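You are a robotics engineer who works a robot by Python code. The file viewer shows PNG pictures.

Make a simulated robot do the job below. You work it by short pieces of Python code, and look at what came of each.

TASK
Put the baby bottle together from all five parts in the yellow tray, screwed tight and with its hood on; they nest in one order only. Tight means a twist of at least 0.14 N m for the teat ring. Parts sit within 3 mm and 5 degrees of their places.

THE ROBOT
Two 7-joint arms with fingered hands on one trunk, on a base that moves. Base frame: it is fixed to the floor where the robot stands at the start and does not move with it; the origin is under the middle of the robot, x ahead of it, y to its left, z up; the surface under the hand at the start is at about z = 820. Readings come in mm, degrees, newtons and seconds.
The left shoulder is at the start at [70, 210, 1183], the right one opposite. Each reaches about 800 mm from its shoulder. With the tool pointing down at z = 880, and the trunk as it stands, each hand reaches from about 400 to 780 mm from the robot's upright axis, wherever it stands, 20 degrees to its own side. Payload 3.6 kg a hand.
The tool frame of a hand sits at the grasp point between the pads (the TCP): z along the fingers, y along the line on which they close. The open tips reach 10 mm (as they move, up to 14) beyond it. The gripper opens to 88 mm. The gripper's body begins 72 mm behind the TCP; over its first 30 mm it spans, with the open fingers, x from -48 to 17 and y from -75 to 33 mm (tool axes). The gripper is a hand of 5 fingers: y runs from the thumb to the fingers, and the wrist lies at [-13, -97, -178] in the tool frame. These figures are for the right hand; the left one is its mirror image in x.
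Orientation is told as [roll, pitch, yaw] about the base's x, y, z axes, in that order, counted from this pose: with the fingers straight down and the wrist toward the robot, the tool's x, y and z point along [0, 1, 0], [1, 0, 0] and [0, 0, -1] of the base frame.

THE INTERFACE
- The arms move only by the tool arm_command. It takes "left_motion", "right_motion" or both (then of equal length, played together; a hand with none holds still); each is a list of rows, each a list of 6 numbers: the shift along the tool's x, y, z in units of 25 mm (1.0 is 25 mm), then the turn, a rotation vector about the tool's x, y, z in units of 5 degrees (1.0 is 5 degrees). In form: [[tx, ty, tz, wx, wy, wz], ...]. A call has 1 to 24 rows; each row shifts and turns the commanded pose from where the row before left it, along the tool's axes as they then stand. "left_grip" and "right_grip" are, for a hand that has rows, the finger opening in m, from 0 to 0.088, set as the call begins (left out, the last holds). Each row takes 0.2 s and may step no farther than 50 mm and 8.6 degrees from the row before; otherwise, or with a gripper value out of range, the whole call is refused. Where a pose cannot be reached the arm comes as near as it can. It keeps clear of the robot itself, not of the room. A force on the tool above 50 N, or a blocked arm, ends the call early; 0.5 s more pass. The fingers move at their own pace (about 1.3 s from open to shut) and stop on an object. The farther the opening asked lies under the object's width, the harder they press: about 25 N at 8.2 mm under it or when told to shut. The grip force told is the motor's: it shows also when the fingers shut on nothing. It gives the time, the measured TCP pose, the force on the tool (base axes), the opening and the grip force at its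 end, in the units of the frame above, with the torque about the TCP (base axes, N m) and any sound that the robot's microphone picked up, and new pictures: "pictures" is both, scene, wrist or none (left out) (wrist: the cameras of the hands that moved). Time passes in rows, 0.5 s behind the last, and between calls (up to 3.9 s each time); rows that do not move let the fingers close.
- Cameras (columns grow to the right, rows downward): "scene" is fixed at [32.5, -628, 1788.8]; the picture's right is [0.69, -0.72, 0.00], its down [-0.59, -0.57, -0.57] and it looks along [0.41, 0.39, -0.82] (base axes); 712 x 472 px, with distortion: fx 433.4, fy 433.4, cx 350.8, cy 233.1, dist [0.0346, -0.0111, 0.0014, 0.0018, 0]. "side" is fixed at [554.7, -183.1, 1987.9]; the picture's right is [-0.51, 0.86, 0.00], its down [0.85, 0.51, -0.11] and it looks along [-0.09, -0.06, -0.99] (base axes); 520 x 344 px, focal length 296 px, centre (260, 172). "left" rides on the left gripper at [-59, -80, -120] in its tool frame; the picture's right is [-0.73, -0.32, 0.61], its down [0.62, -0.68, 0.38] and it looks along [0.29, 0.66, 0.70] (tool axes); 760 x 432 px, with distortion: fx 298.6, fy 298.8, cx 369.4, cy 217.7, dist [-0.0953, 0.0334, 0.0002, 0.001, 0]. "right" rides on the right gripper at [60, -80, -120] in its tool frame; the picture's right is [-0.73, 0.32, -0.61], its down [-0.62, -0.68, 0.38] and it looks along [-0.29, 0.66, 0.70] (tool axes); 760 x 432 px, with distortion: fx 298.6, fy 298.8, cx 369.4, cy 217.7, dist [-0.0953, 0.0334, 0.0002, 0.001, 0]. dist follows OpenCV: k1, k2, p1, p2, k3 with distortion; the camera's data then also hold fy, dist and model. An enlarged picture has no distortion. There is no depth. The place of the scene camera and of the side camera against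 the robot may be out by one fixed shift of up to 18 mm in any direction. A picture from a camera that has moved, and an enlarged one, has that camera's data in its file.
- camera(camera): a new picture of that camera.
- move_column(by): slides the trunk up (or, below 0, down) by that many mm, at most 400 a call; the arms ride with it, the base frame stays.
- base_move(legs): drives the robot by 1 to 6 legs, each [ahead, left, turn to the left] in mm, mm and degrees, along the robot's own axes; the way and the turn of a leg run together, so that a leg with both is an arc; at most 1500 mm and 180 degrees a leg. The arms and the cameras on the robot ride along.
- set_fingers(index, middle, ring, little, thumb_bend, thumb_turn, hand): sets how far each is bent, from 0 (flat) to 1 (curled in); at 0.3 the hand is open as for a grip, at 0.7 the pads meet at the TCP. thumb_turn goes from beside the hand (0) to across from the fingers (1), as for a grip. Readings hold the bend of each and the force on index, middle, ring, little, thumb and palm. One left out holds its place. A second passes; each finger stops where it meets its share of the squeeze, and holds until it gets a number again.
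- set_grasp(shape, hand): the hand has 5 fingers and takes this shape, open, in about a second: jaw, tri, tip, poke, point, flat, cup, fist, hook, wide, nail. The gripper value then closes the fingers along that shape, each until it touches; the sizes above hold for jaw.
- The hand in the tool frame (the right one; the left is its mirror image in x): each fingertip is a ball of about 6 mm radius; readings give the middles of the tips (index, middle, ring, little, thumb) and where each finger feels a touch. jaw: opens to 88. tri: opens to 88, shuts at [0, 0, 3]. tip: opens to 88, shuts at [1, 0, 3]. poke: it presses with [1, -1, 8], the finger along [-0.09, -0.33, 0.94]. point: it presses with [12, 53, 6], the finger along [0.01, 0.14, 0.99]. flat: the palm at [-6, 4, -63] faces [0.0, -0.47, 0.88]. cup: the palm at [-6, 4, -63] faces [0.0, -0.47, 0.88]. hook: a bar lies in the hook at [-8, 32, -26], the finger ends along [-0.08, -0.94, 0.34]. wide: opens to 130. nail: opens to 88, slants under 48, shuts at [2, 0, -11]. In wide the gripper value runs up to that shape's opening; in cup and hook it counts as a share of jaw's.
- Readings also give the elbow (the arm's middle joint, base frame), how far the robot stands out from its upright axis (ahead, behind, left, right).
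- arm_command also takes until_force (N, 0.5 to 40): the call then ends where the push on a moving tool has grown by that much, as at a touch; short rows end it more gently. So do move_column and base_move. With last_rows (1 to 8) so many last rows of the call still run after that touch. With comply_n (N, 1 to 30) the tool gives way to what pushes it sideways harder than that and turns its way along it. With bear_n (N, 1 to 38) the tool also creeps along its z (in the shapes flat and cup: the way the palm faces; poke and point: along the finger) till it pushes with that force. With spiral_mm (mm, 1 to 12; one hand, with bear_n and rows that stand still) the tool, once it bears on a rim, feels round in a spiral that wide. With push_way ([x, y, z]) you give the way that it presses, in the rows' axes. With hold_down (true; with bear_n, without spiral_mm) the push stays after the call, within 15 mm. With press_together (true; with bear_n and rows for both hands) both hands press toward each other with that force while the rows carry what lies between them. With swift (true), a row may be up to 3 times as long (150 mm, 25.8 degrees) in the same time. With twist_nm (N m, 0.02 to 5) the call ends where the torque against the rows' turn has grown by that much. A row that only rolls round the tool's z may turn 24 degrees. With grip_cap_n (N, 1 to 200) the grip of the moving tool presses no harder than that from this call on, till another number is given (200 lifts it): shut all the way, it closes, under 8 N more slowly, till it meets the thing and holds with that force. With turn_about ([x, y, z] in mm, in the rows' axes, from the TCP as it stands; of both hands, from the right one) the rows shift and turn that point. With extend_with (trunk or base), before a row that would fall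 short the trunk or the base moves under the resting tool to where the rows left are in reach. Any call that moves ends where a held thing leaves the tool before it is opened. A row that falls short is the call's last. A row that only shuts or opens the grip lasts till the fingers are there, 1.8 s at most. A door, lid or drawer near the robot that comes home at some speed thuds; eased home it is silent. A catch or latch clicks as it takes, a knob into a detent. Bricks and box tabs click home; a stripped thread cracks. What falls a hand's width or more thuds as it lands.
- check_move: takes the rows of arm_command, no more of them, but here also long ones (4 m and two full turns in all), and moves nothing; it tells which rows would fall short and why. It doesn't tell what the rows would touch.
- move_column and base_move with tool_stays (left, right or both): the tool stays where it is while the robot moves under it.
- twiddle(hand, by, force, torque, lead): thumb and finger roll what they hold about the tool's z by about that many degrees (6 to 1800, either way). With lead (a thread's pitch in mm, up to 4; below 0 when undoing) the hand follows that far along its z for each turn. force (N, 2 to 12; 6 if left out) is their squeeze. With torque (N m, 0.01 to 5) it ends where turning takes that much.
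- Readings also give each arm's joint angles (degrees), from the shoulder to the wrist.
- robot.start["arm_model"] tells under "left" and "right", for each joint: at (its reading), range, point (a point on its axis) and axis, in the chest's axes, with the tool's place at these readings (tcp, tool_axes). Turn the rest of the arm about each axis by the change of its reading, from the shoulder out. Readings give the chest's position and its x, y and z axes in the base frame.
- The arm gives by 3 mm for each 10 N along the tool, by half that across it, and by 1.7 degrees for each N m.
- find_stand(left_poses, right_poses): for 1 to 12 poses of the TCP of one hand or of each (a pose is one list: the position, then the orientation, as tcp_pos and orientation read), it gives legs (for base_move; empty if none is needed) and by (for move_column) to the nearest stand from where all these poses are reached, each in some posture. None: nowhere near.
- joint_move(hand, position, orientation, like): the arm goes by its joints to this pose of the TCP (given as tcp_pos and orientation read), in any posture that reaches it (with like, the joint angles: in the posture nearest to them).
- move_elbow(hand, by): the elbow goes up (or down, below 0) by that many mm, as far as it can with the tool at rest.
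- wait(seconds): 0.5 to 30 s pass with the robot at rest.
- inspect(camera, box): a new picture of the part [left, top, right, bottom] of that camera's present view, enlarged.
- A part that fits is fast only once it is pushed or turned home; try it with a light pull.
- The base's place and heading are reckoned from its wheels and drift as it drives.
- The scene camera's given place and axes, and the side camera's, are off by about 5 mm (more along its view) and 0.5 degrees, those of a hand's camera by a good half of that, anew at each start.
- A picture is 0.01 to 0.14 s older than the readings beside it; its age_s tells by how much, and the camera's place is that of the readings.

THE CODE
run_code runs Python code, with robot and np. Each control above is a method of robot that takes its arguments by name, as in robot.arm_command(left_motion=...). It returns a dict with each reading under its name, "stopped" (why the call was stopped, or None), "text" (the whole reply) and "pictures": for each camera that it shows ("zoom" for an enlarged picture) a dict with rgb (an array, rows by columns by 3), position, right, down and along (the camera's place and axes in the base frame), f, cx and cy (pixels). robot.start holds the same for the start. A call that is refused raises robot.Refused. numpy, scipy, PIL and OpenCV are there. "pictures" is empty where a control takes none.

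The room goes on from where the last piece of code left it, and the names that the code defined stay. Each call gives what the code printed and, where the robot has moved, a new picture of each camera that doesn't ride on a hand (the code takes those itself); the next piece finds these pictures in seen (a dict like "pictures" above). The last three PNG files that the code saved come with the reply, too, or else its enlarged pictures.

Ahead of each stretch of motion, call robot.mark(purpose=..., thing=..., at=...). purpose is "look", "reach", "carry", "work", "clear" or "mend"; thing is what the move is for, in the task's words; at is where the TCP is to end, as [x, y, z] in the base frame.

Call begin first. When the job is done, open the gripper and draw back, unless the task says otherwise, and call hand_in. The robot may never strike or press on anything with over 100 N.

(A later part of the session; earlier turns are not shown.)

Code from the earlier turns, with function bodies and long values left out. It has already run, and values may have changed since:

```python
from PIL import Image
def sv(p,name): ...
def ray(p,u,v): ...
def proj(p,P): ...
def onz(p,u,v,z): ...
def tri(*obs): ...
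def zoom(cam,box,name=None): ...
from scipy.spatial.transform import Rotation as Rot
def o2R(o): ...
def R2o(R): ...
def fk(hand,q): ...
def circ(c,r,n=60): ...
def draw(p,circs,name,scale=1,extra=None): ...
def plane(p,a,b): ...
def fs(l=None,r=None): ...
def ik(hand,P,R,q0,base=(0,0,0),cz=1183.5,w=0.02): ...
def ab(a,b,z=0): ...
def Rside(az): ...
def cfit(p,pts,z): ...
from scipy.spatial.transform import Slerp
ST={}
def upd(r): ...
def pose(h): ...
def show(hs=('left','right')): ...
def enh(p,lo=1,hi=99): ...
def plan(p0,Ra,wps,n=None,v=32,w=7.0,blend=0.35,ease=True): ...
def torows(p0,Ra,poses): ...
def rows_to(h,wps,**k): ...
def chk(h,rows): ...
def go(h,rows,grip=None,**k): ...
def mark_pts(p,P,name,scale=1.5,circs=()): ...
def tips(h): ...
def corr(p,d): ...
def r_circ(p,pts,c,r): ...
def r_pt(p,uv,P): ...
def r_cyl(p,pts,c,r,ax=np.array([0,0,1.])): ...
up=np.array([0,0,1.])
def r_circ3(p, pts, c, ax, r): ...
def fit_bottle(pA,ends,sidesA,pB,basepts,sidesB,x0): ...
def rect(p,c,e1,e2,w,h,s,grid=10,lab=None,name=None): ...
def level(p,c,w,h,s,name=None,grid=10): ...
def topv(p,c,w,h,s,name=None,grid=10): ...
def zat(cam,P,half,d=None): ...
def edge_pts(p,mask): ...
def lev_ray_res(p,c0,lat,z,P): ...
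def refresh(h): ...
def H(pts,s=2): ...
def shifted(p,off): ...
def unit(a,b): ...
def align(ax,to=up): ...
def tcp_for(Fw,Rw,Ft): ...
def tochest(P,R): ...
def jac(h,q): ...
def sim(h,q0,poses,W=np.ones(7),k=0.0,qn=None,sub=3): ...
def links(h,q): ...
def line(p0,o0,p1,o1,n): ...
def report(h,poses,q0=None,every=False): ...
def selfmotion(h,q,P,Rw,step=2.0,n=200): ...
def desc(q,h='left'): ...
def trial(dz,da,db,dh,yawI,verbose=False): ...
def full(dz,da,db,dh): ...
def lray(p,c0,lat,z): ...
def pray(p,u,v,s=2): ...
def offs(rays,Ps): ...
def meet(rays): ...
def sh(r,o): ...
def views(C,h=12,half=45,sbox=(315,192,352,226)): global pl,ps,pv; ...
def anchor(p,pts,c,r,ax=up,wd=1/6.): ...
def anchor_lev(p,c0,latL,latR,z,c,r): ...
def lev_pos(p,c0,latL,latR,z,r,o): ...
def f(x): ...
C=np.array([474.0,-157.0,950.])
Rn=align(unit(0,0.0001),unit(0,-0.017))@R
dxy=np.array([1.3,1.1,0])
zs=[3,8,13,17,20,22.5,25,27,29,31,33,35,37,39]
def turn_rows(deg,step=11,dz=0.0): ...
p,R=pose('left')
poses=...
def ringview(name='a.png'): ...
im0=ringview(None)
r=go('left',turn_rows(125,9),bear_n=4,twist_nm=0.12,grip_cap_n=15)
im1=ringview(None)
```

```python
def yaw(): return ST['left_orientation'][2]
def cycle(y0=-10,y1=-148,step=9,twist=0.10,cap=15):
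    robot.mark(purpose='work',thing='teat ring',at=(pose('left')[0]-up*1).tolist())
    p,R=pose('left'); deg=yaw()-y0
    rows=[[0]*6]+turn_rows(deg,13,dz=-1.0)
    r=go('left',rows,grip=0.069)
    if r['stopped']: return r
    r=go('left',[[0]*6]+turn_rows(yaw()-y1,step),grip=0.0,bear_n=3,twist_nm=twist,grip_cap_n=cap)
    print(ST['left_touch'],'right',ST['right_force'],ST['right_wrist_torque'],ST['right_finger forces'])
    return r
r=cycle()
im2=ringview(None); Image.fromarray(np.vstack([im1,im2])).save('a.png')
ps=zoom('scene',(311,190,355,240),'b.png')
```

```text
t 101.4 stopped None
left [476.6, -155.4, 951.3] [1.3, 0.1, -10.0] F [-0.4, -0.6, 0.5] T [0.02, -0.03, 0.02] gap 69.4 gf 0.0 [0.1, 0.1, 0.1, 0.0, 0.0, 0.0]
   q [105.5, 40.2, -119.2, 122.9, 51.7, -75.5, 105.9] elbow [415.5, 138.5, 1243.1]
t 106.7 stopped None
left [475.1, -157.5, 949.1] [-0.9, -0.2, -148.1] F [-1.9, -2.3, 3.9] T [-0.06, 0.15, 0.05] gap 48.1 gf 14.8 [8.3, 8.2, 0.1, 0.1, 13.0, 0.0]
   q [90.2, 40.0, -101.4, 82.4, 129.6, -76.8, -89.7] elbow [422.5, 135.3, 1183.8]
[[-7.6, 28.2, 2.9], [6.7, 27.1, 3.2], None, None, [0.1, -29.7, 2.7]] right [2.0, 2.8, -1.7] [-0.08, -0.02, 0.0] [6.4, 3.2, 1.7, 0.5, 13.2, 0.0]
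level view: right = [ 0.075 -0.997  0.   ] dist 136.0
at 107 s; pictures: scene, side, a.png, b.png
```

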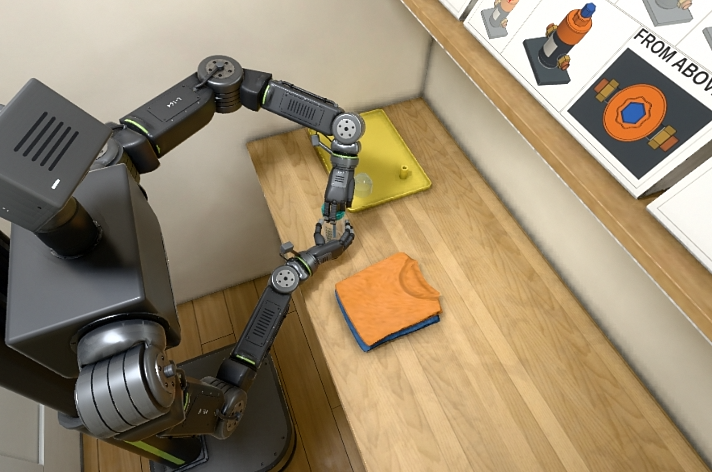

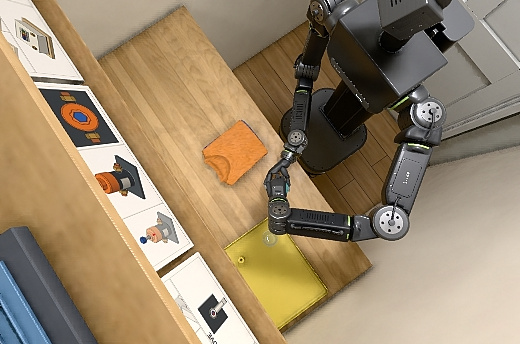

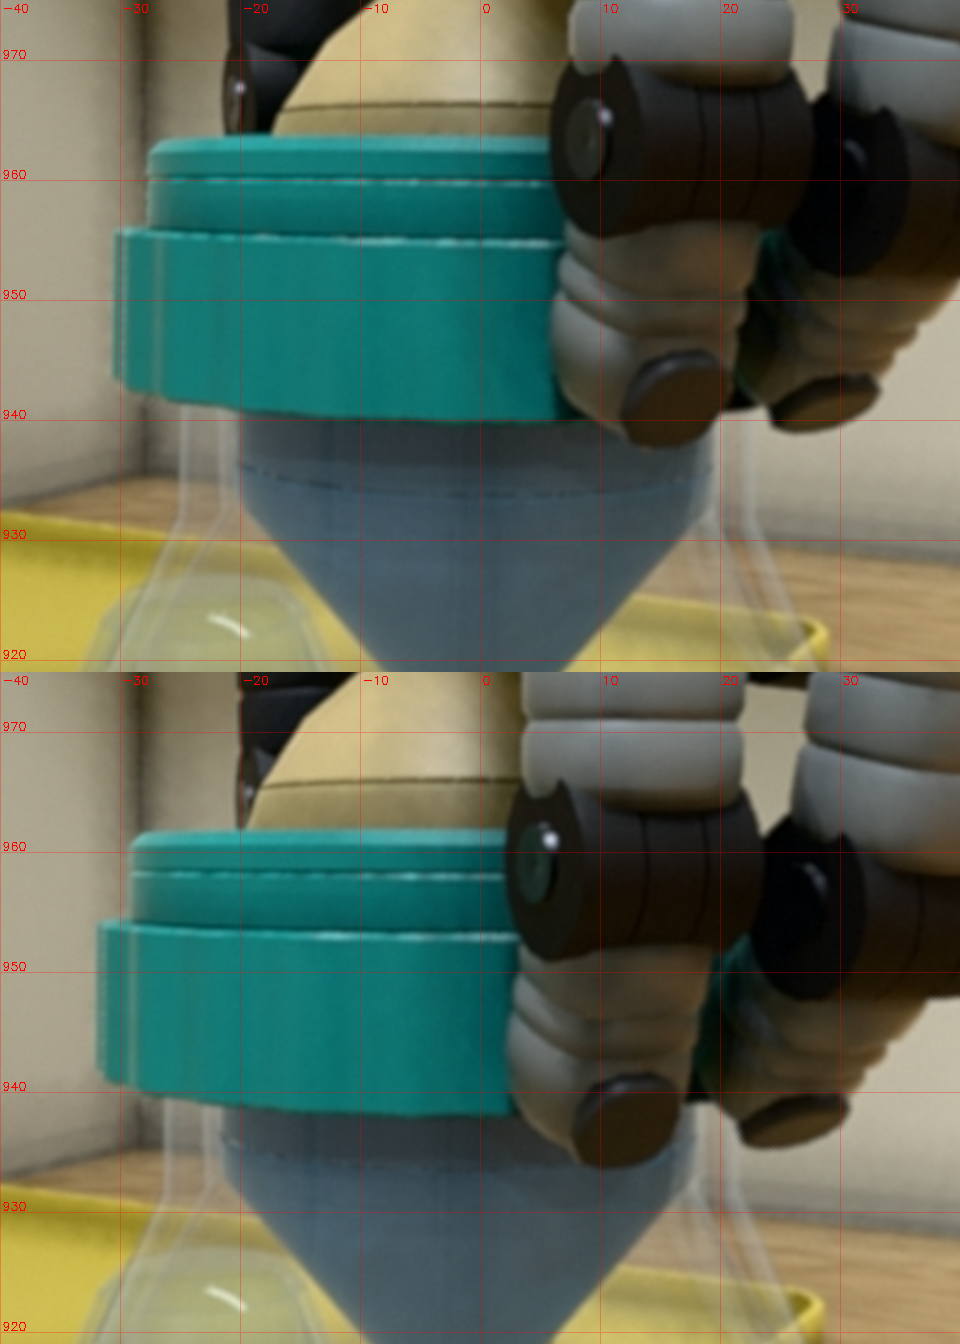

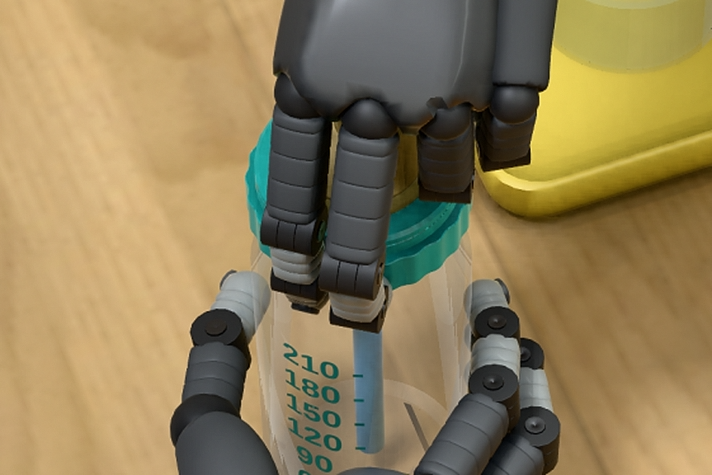

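```python
def cycle(y0=-10,y1=-148,step=9,twist=0.10,cap=12,shift=(0,0,1.0)):
    p,R=pose('left'); deg=yaw()-y0
    robot.mark(purpose='work',thing='teat ring',at=(p+np.array(shift)-up*1.5).tolist())
    rows=[[0]*6]+turn_rows(deg,13)
    rows[1][:3]=(R.T@np.array(shift)/25).tolist(); rows[1][5]=float(np.clip(rows[1][5],-1.6,1.6))
    r=go('left',rows,grip=0.069)
    if r['stopped']: return r
    rows=turn_rows(yaw()-y1,step); assert len(rows)<=23
    r=go('left',[[0]*6]+rows,grip=0.0,bear_n=3,twist_nm=twist,grip_cap_n=cap)
    print(ST['left_touch'],'right',ST['right_force'],ST['right_wrist_torque'],ST['right_finger forces'])
    return r
r=cycle(step=7,shift=(-0.7,-0.7,2.5))
im3=ringview(None); Image.fromarray(np.vstack([im2,im3])).save('a.png')
ps=zoom('scene',(311,190,355,240),'b.png')
```

```text
t 111.3 stopped None
left [475.3, -156.3, 950.2] [1.0, 0.2, -10.3] F [-0.1, 0.3, -0.8] T [0.01, 0.0, -0.03] gap 70.0 gf 0.0 [0.0, 0.1, 0.0, 0.0, 0.1, 0.0]
   q [104.5, 40.5, -118.4, 123.1, 50.9, -75.8, 105.8] elbow [413.5, 140.2, 1234.9]
t 117.4 stopped None
left [473.8, -156.9, 947.4] [-0.8, 0.2, -147.3] F [-0.8, -2.3, 1.9] T [0.0, 0.04, 0.03] gap 50.7 gf 12.5 [6.0, 6.0, 0.1, 0.1, 10.5, 0.1]
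   q [89.9, 40.3, -101.0, 83.1, 128.8, -76.1, -88.7] elbow [420.1, 136.3, 1181.5]
[[-6.6, 28.5, 3.5], [6.7, 26.7, 2.5], None, None, [-0.9, -29.2, 2.5]] right [0.4, 1.6, -0.5] [-0.09, -0.08, -0.04] [6.4, 3.3, 1.2, 1.0, 13.2, 0.1]
level view: right = [ 0.079 -0.997  0.   ] dist 137.0
at 117 s; pictures: scene, side, a.png, b.png
```

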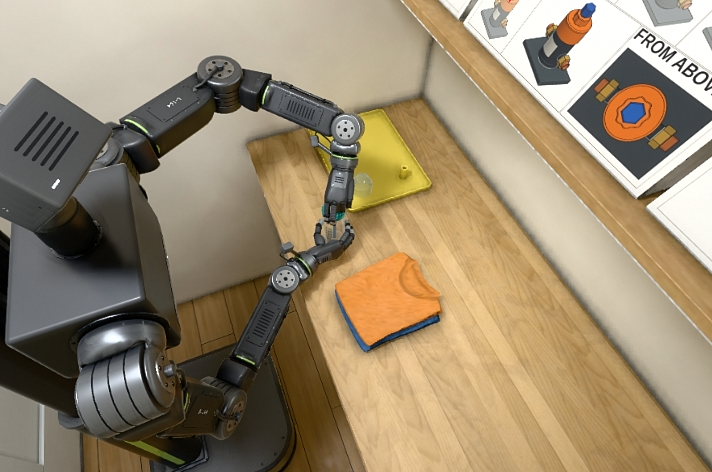

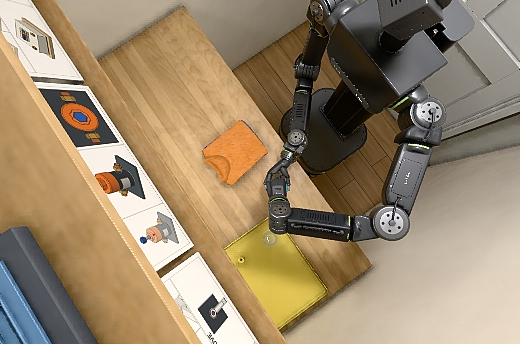

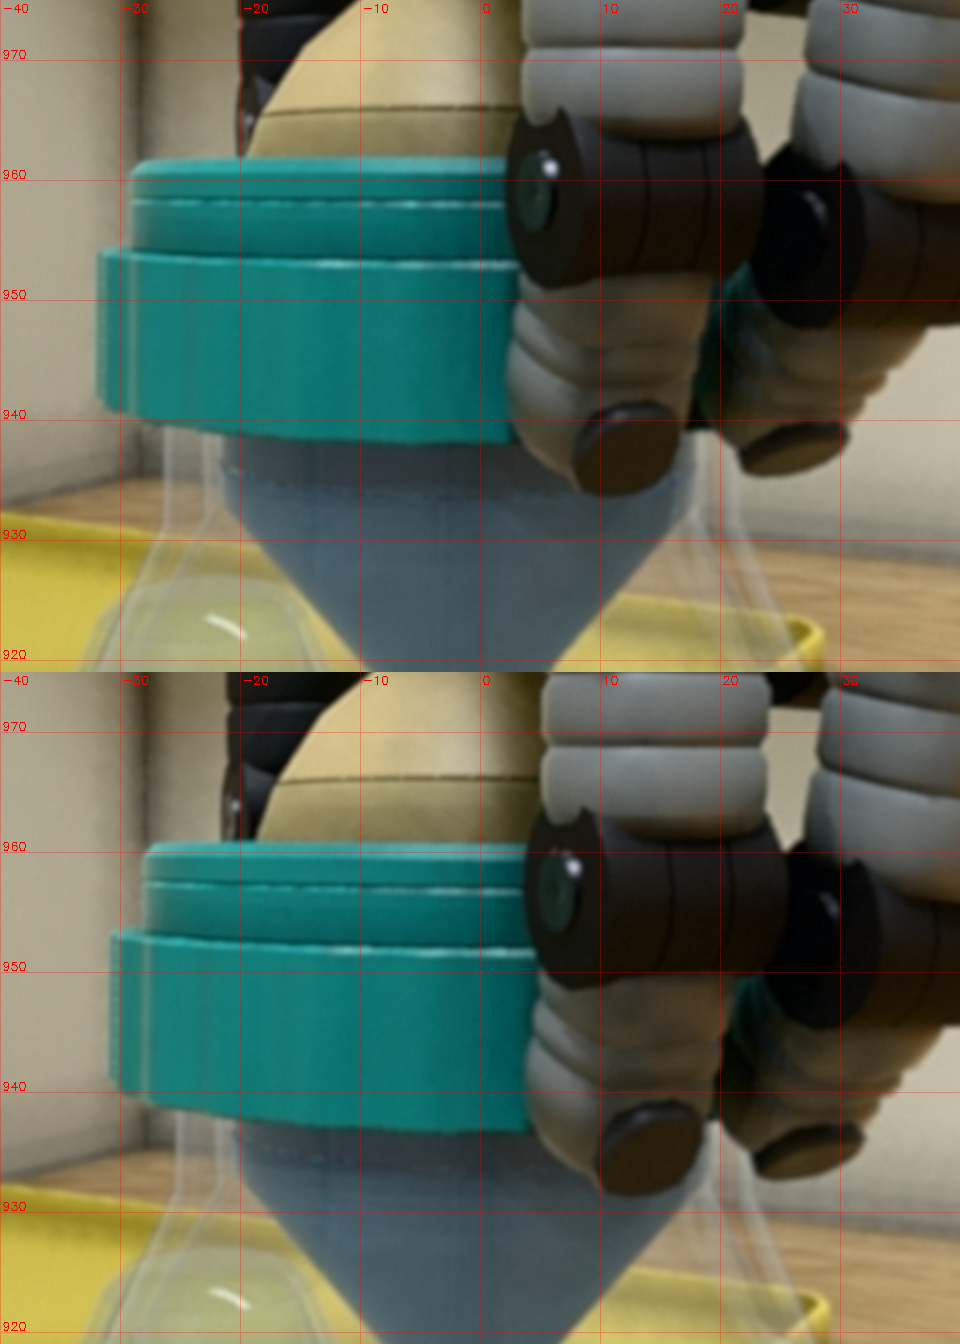

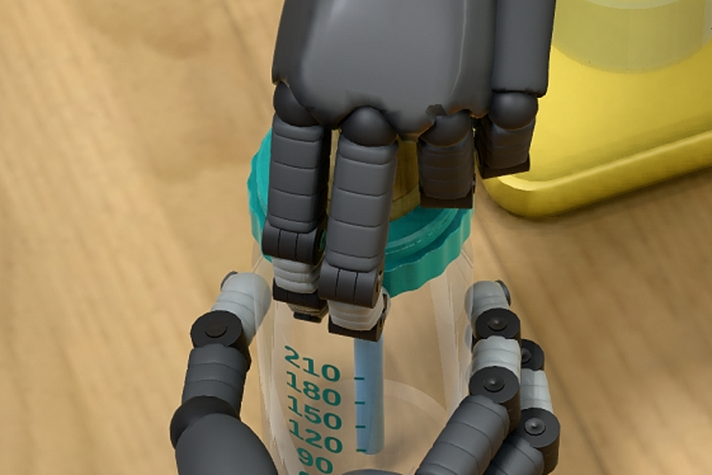

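```python
r=cycle(step=6.4,shift=(0,-0.3,3.5))
im4=ringview(None); Image.fromarray(np.vstack([im3,im4])).save('a.png')
ps=zoom('scene',(311,190,355,240),'b.png')
```

```text
t 121.4 stopped None
left [474.5, -156.7, 951.1] [0.7, 0.1, -10.3] F [-0.2, 0.9, 0.3] T [0.03, -0.01, 0.01] gap 70.1 gf 0.0 [0.0, 0.1, 0.0, 0.0, 0.1, 0.0]
   q [104.0, 41.0, -117.4, 123.1, 50.9, -76.2, 105.2] elbow [416.6, 141.0, 1231.9]
t 127.8 stopped None
left [474.8, -156.6, 947.9] [-1.0, 0.0, -147.9] F [-2.2, -0.8, 4.3] T [-0.07, 0.1, 0.05] gap 49.9 gf 11.8 [6.7, 6.3, 0.0, 0.1, 10.9, 0.1]
   q [89.4, 40.1, -100.0, 82.6, 128.6, -77.2, -88.9] elbow [421.0, 134.0, 1180.2]
[[-7.2, 26.9, 2.4], [6.2, 27.1, 3.4], None, None, [0.2, -28.5, 2.5]] right [1.6, 1.7, -1.2] [-0.12, -0.05, -0.01] [4.8, 2.5, 1.3, 1.5, 10.7, 0.1]
level view: right = [ 0.078 -0.997  0.   ] dist 137.0
at 128 s; pictures: scene, side, a.png, b.png
```

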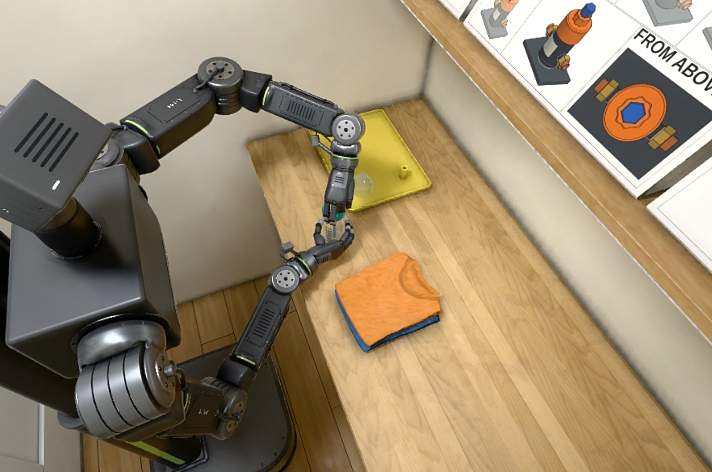

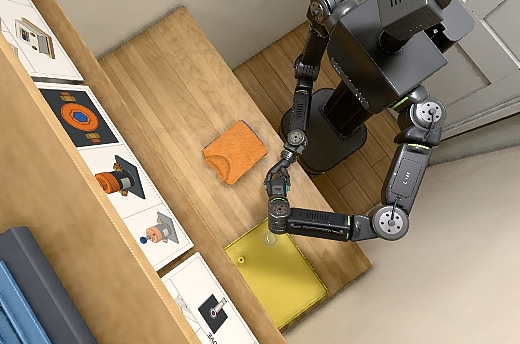

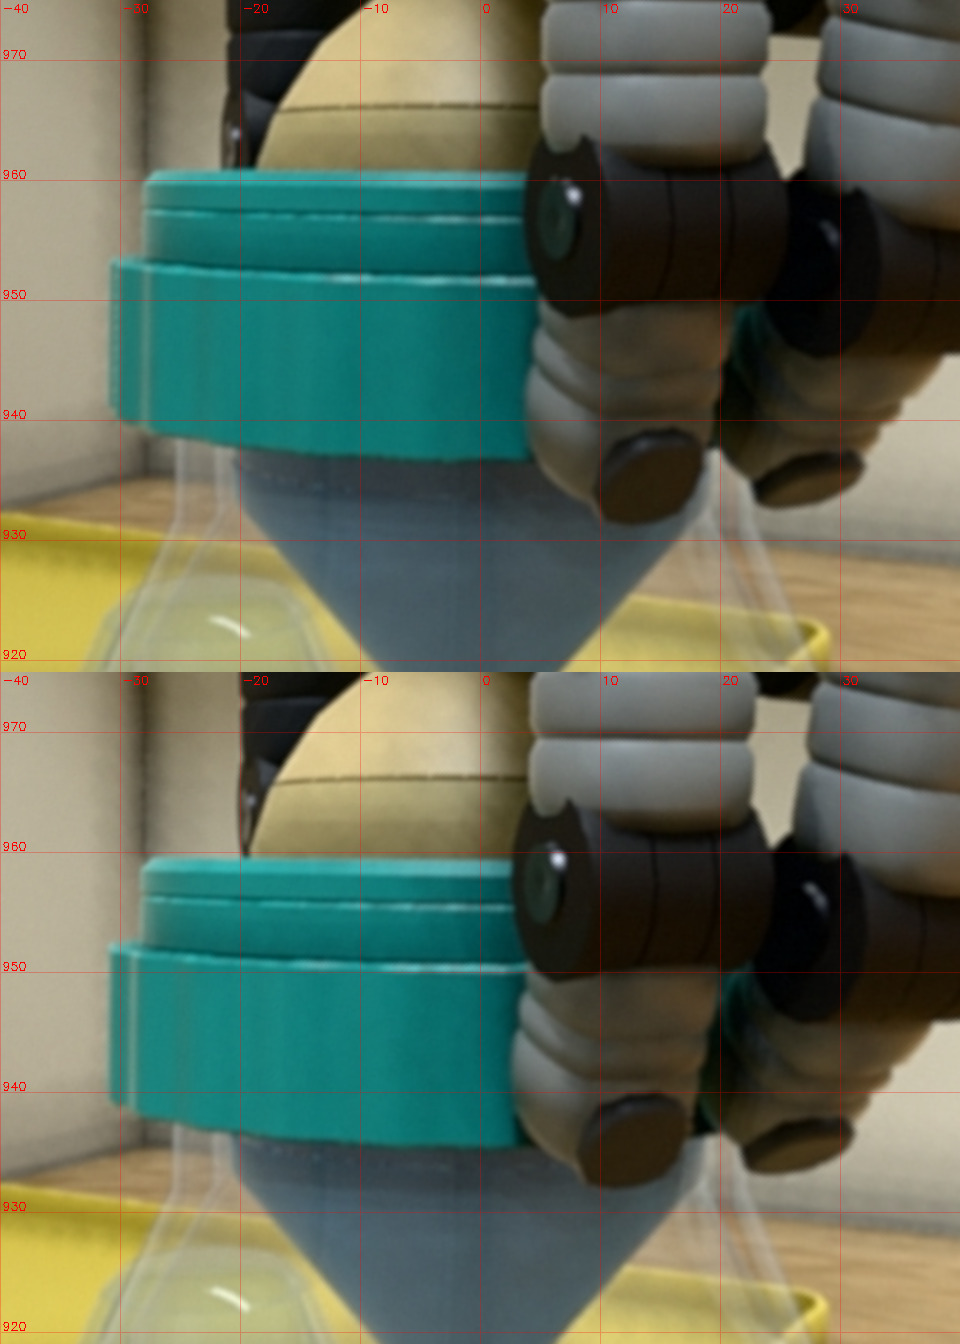

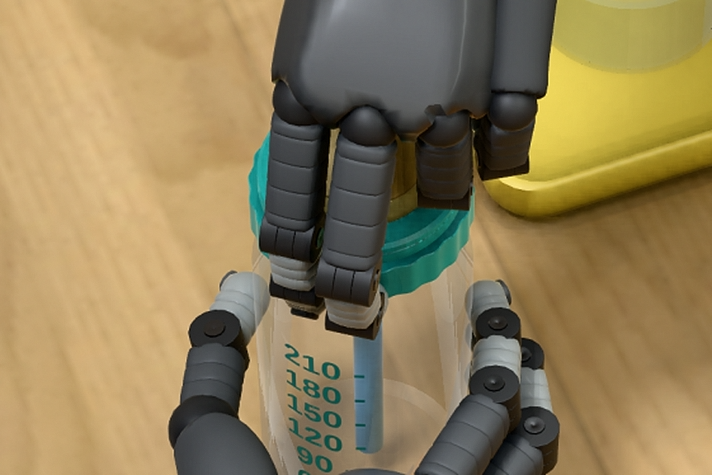

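```python
r=cycle(step=6.4,shift=(-0.2,-0.2,2.8))
im5=ringview(None); Image.fromarray(np.vstack([im4,im5])).save('a.png')
ps=zoom('scene',(311,190,355,240),'b.png')
```

```text
t 131.7 stopped None
left [475.4, -155.6, 950.0] [1.1, 0.1, -10.0] F [-0.9, -0.6, 0.3] T [0.0, 0.0, 0.0] gap 69.2 gf 0.1 [0.1, 0.0, 0.0, 0.0, 0.0, 0.0]
   q [105.5, 40.0, -119.6, 122.9, 51.5, -75.2, 106.4] elbow [414.6, 135.7, 1243.3]
t 138.3 stopped None
left [476.7, -157.2, 946.3] [-0.7, 0.2, -148.0] F [0.3, -1.5, 3.1] T [-0.04, 0.06, 0.05] gap 50.4 gf 12.1 [6.3, 6.0, 0.0, 0.0, 11.4, 0.1]
   q [90.2, 40.0, -101.6, 82.8, 129.1, -76.2, -89.6] elbow [423.8, 130.7, 1183.4]
[[-8.2, 27.9, 3.3], [6.8, 26.8, 2.5], None, None, [-0.9, -29.8, 3.6]] right [-0.7, 1.3, -1.2] [-0.1, -0.04, -0.04] [5.8, 3.0, 1.8, 1.2, 13.2, 0.0]
level view: right = [ 0.076 -0.997  0.   ] dist 137.0
at 138 s; pictures: scene, side, a.png, b.png
```

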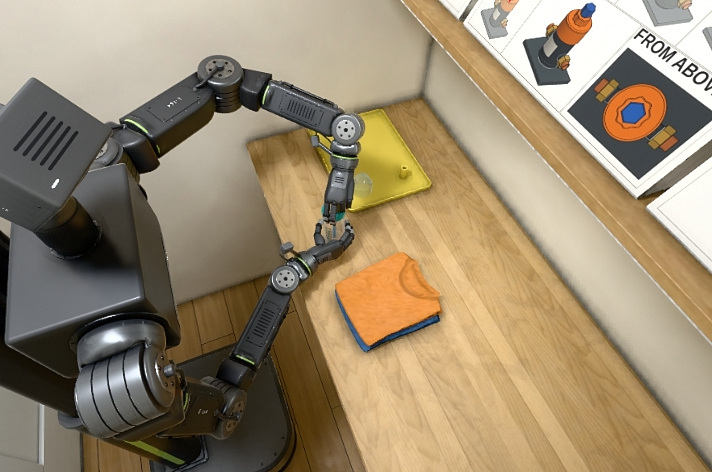

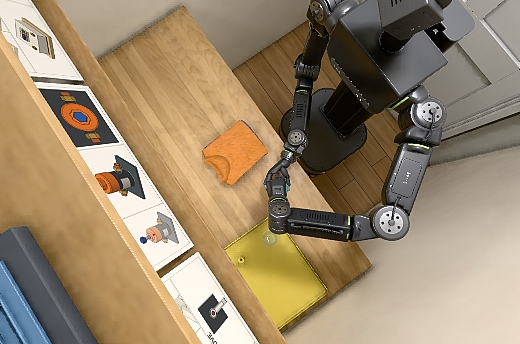

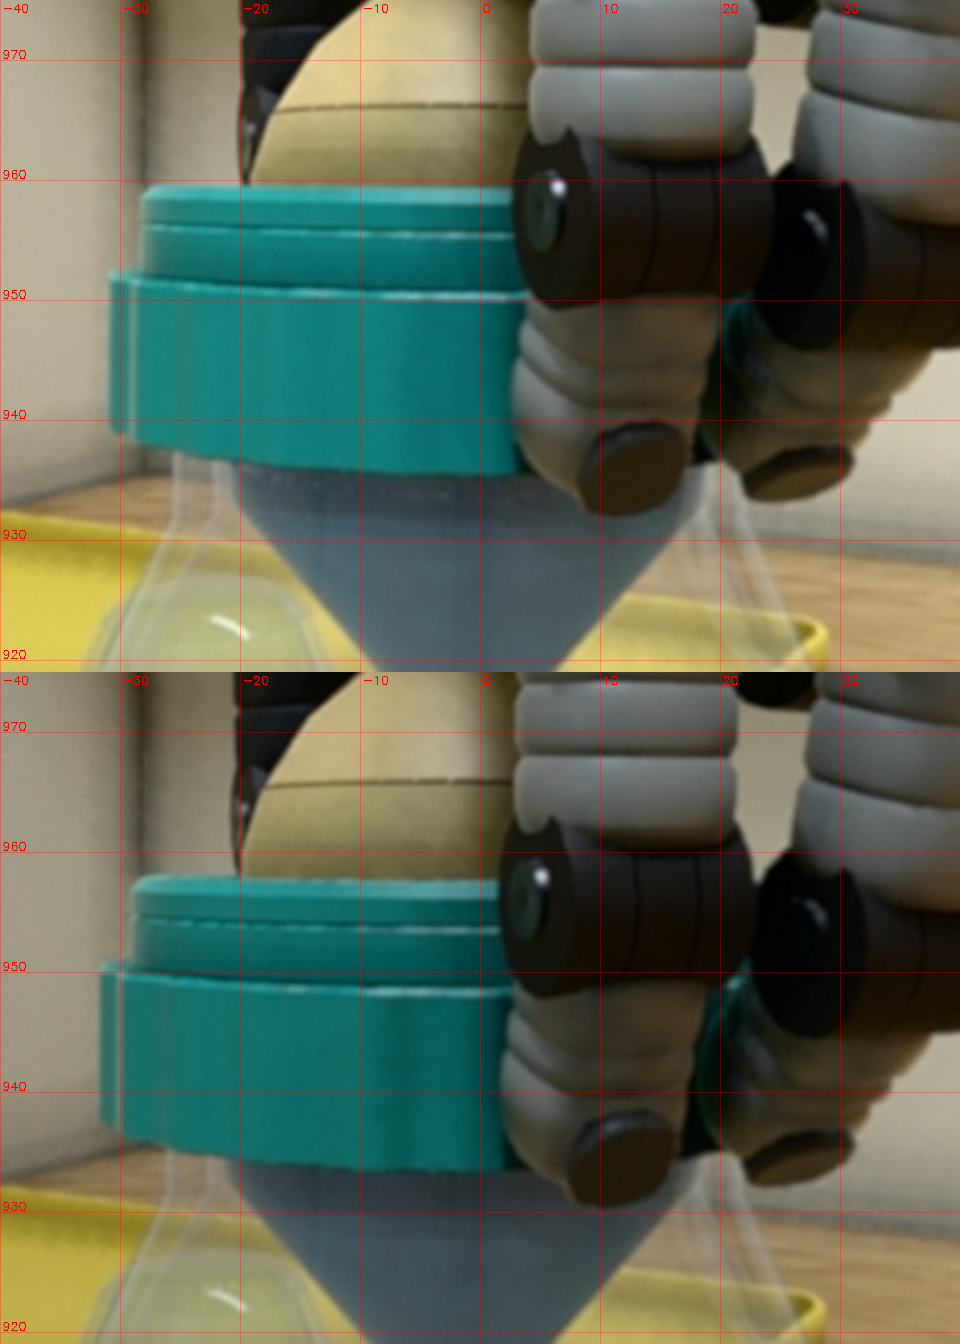

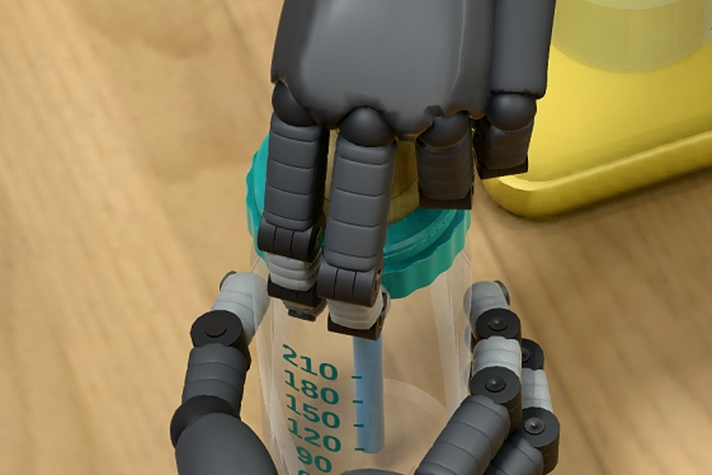

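```python
r=cycle(y0=-12,y1=-110,step=4.6,twist=0.11,cap=16,shift=(-0.3,-0.2,2.5)); print(r['text'][:900])
im6=ringview(None); Image.fromarray(np.vstack([im5,im6])).save('a.png')
ps=zoom('scene',(311,190,355,240),'b.png')
```

```text
t 142.3 stopped None
left [474.6, -156.3, 949.2] [1.0, 0.0, -11.9] F [-0.5, 0.0, -0.7] T [0.01, 0.01, -0.01] gap 69.6 gf 0.1 [0.0, 0.0, 0.0, 0.1, 0.0, 0.1]
   q [103.3, 41.4, -117.3, 123.3, 49.8, -75.5, 103.7] elbow [415.8, 142.8, 1232.6]
t 146.9 stopped stopped in row 13 (left hand): the torque grew by the amount asked; the commanded pose is now the measured one
left [474.7, -158.0, 947.6] [0.6, 0.7, -52.3] F [-0.7, 0.0, 0.7] T [0.01, 0.03, 0.08] gap 49.2 gf 16.3 [7.7, 7.7, 0.1, 0.0, 15.7, 0.0]
   q [105.6, 51.7, -120.6, 121.0, 56.7, -44.7, 56.6] elbow [401.0, 199.1, 1228.1]
[[-7.7, 27.1, 3.6], [7.2, 26.2, 3.6], None, None, [-0.3, -29.0, 3.0]] right [-0.8, 0.3, -0.6] [-0.05, -0.01, -0.13] [6.7, 3.5, 1.4, 1.4, 12.7, 0.0]
time_s: 146.9
left_tcp_pos: [474.7, -158.0, 947.6]
left_orientation: [0.6, 0.7, -52.3]
left_force: [-0.7, 0.0, 0.7]
left_wrist_torque: [0.01, 0.03, 0.08]
left_finger_gap: 49.2
left_gripper_force: 16.3
left_shape: tri
left_bend: [0.48, 0.48, 1.0, 1.0, 0.48, 0.99]
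left_finger forces: [7.7, 7.7, 0.1, 0.0, 15.7, 0.0]
left_fingertips: [[-8.3, 30.7, 3.2], [7.3, 30.7, 3.5], [21.0, -4.1, -54.5], [30.8, -4.6, -59.6], [-1.4, -33.7, 2.9]]
left_touch: [[-7.7, 27.1, 3.6], [7.2, 26.2, 3.6], -, -, [-0.3, -29.0, 3.0]]
left_joint angles: [105.6, 51.7, -120.6, 121.0, 56.7, -44.7, 56.6]
left_elbow: [401.0, 199.1, 1228.1]
right_tcp_pos: [476.4, -155.3, 893.0]
right_orientation: [87.5, 0.0, -52.1]
right_force: [-0.8, 0.3, -0.6]
right_wrist_torque: [-0.05, -0.01, -0.13]
right_finger_gap: 49.9
right_gripper_force: 12.6
right_shape: jaw
right_bend: [0.47, 0.47, 0.47, 0.51, 0.49, 1.0]
right_finger forces: [6.7, 
level view: right = [ 0.075 -0.997  0.   ] dist 137.0
at 147 s; pictures: scene, side, a.png, b.png
```

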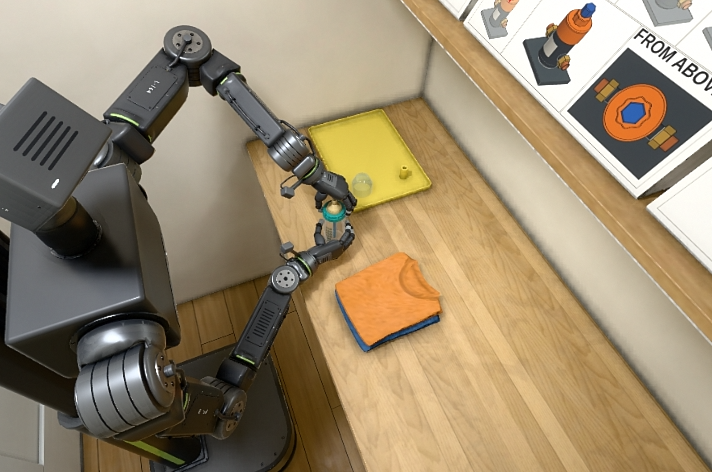

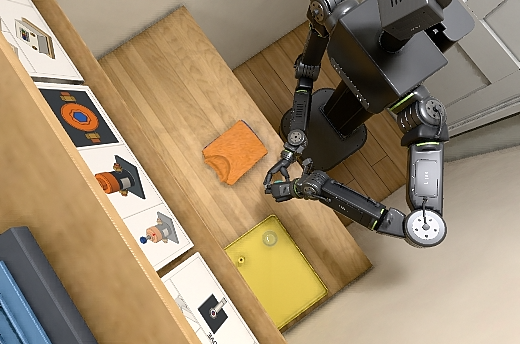

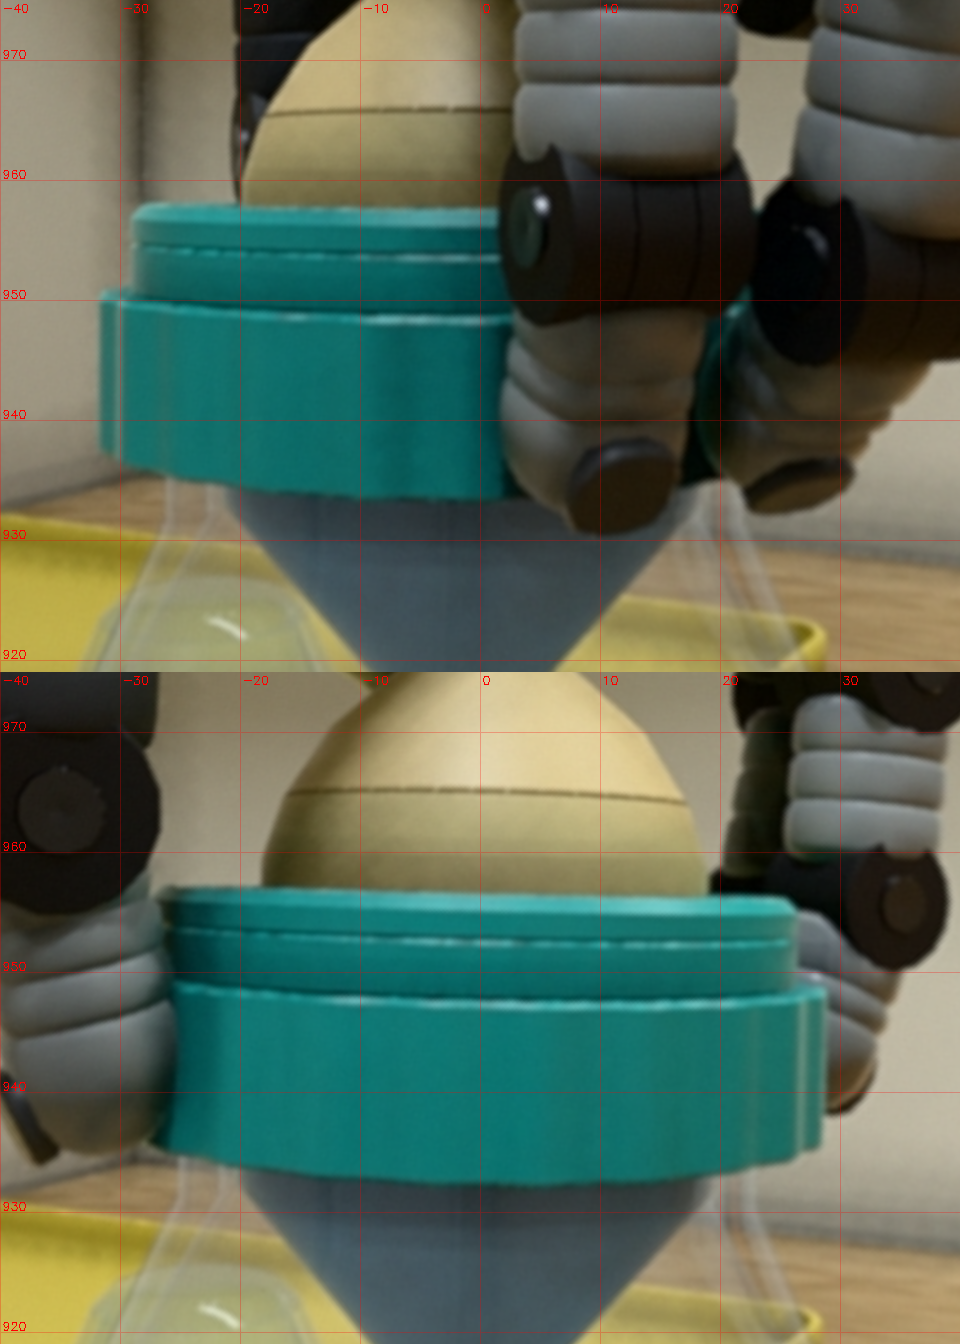

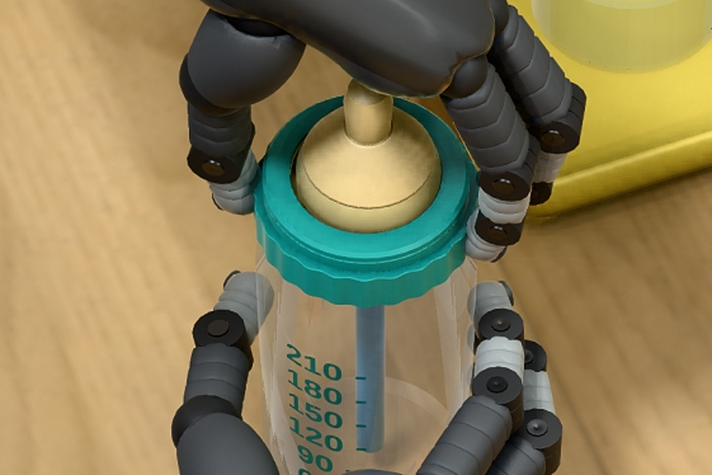

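```python
robot.mark(purpose='work',thing='teat ring',at=pose('left')[0].tolist())
r=go('left',[[0,0,0,0,0,1.5/5]]*20,twist_nm=0.11); print('right T',ST['right_wrist_torque'],[l for l in r['text'].split('\n') if ':' not in l or 'sound' in l])
r=upd(robot.wait(seconds=0.5)); print(r['left_wrist_torque'],r['right_wrist_torque'],r['left_orientation'])
im7=ringview(None); Image.fromarray(np.vstack([im6,im7])).save('a.png')
ps=zoom('scene',(311,190,355,240),'b.png')
```

```text
t 148.0 stopped stopped in row 4 (left hand): the torque grew by the amount asked; the commanded pose is now the measured one
left [475.7, -156.4, 948.3] [0.4, 0.8, -55.3] F [1.0, -1.8, 0.5] T [0.03, 0.05, 0.25] gap 49.5 gf 15.8 [7.9, 7.6, 0.0, 0.0, 15.0, 0.1]
   q [106.0, 52.3, -121.0, 120.5, 59.0, -42.5, 52.0] elbow [398.3, 199.7, 1230.0]
right T [-0.1, -0.01, -0.2] []
[-0.01, 0.0, 0.19] [-0.08, 0.03, -0.22] [0.4, 0.8, -55.3]
level view: right = [ 0.071 -0.997  0.   ] dist 136.0
at 149 s; pictures: scene, side, a.png, b.png
```

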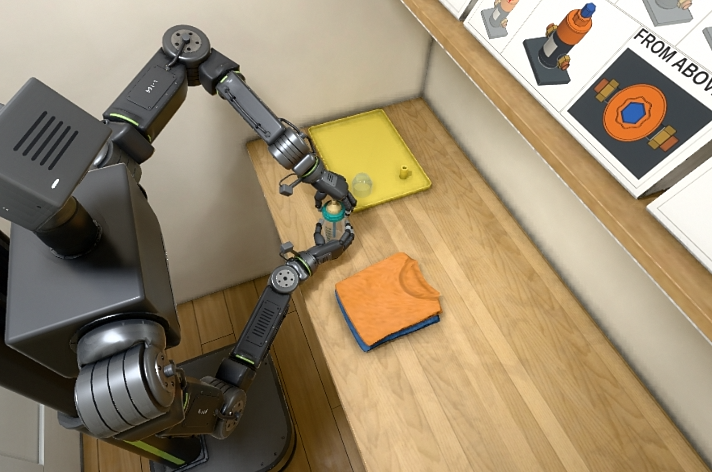

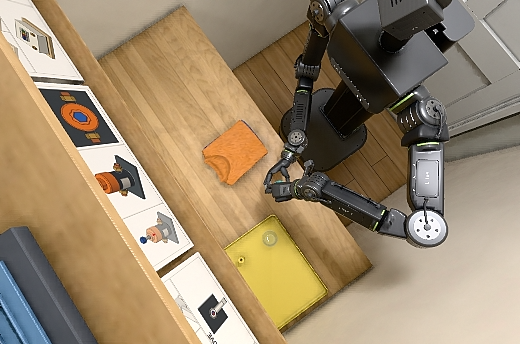

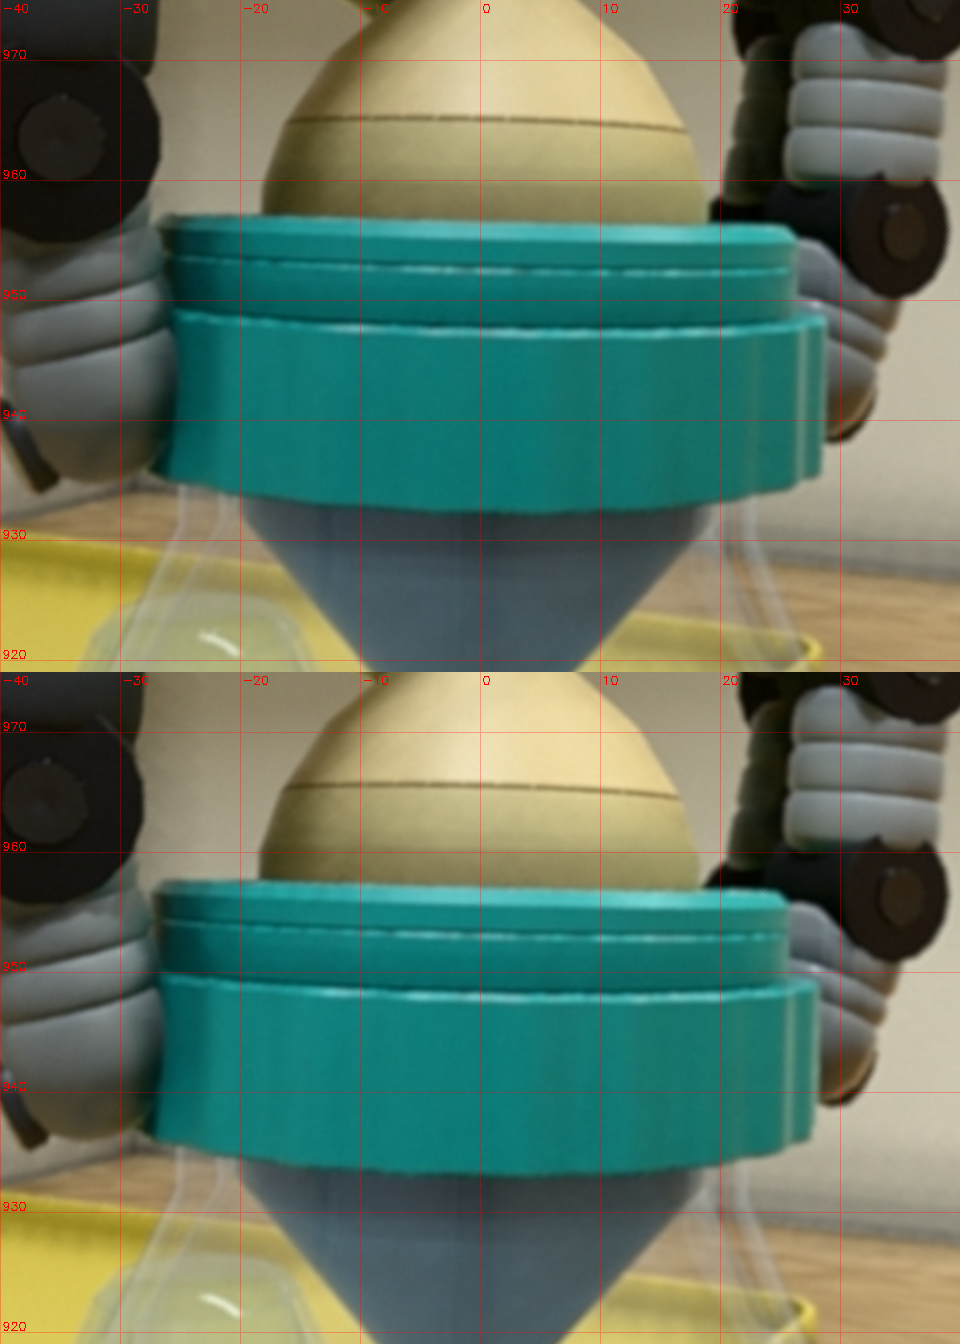

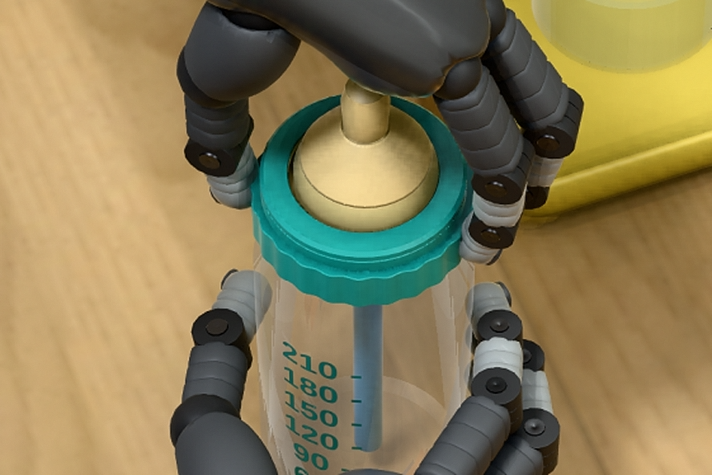

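```python
r=go('left',[[0,0,0,0,0,0.8/5]]*3+[[0]*6]*2,twist_nm=0.08); print('right T',ST['right_wrist_torque'],[l for l in r['text'].split('\n') if ':' not in l or 'sound' in l])
im8=ringview(None); Image.fromarray(np.vstack([im7,im8])).save('a.png')
ps=zoom('scene',(311,190,355,240),'b.png')
ph=zoom('scene',(345,165,380,200),'c.png'); pd_=zoom('side',(255,225,285,253))
```

```text
t 150.5 stopped None
left [475.6, -156.9, 948.1] [0.3, 0.8, -57.5] F [-1.0, 0.0, 1.6] T [-0.01, 0.02, 0.25] gap 49.5 gf 15.9 [7.5, 7.7, 0.0, 0.0, 15.8, 0.0]
   q [106.3, 52.3, -121.5, 119.8, 61.2, -40.8, 48.1] elbow [397.2, 199.8, 1231.0]
right T [-0.04, 0.01, -0.3] []
level view: right = [ 0.071 -0.997  0.   ] dist 136.0
at 151 s; pictures: scene, side, a.png, b.png, c.png
```

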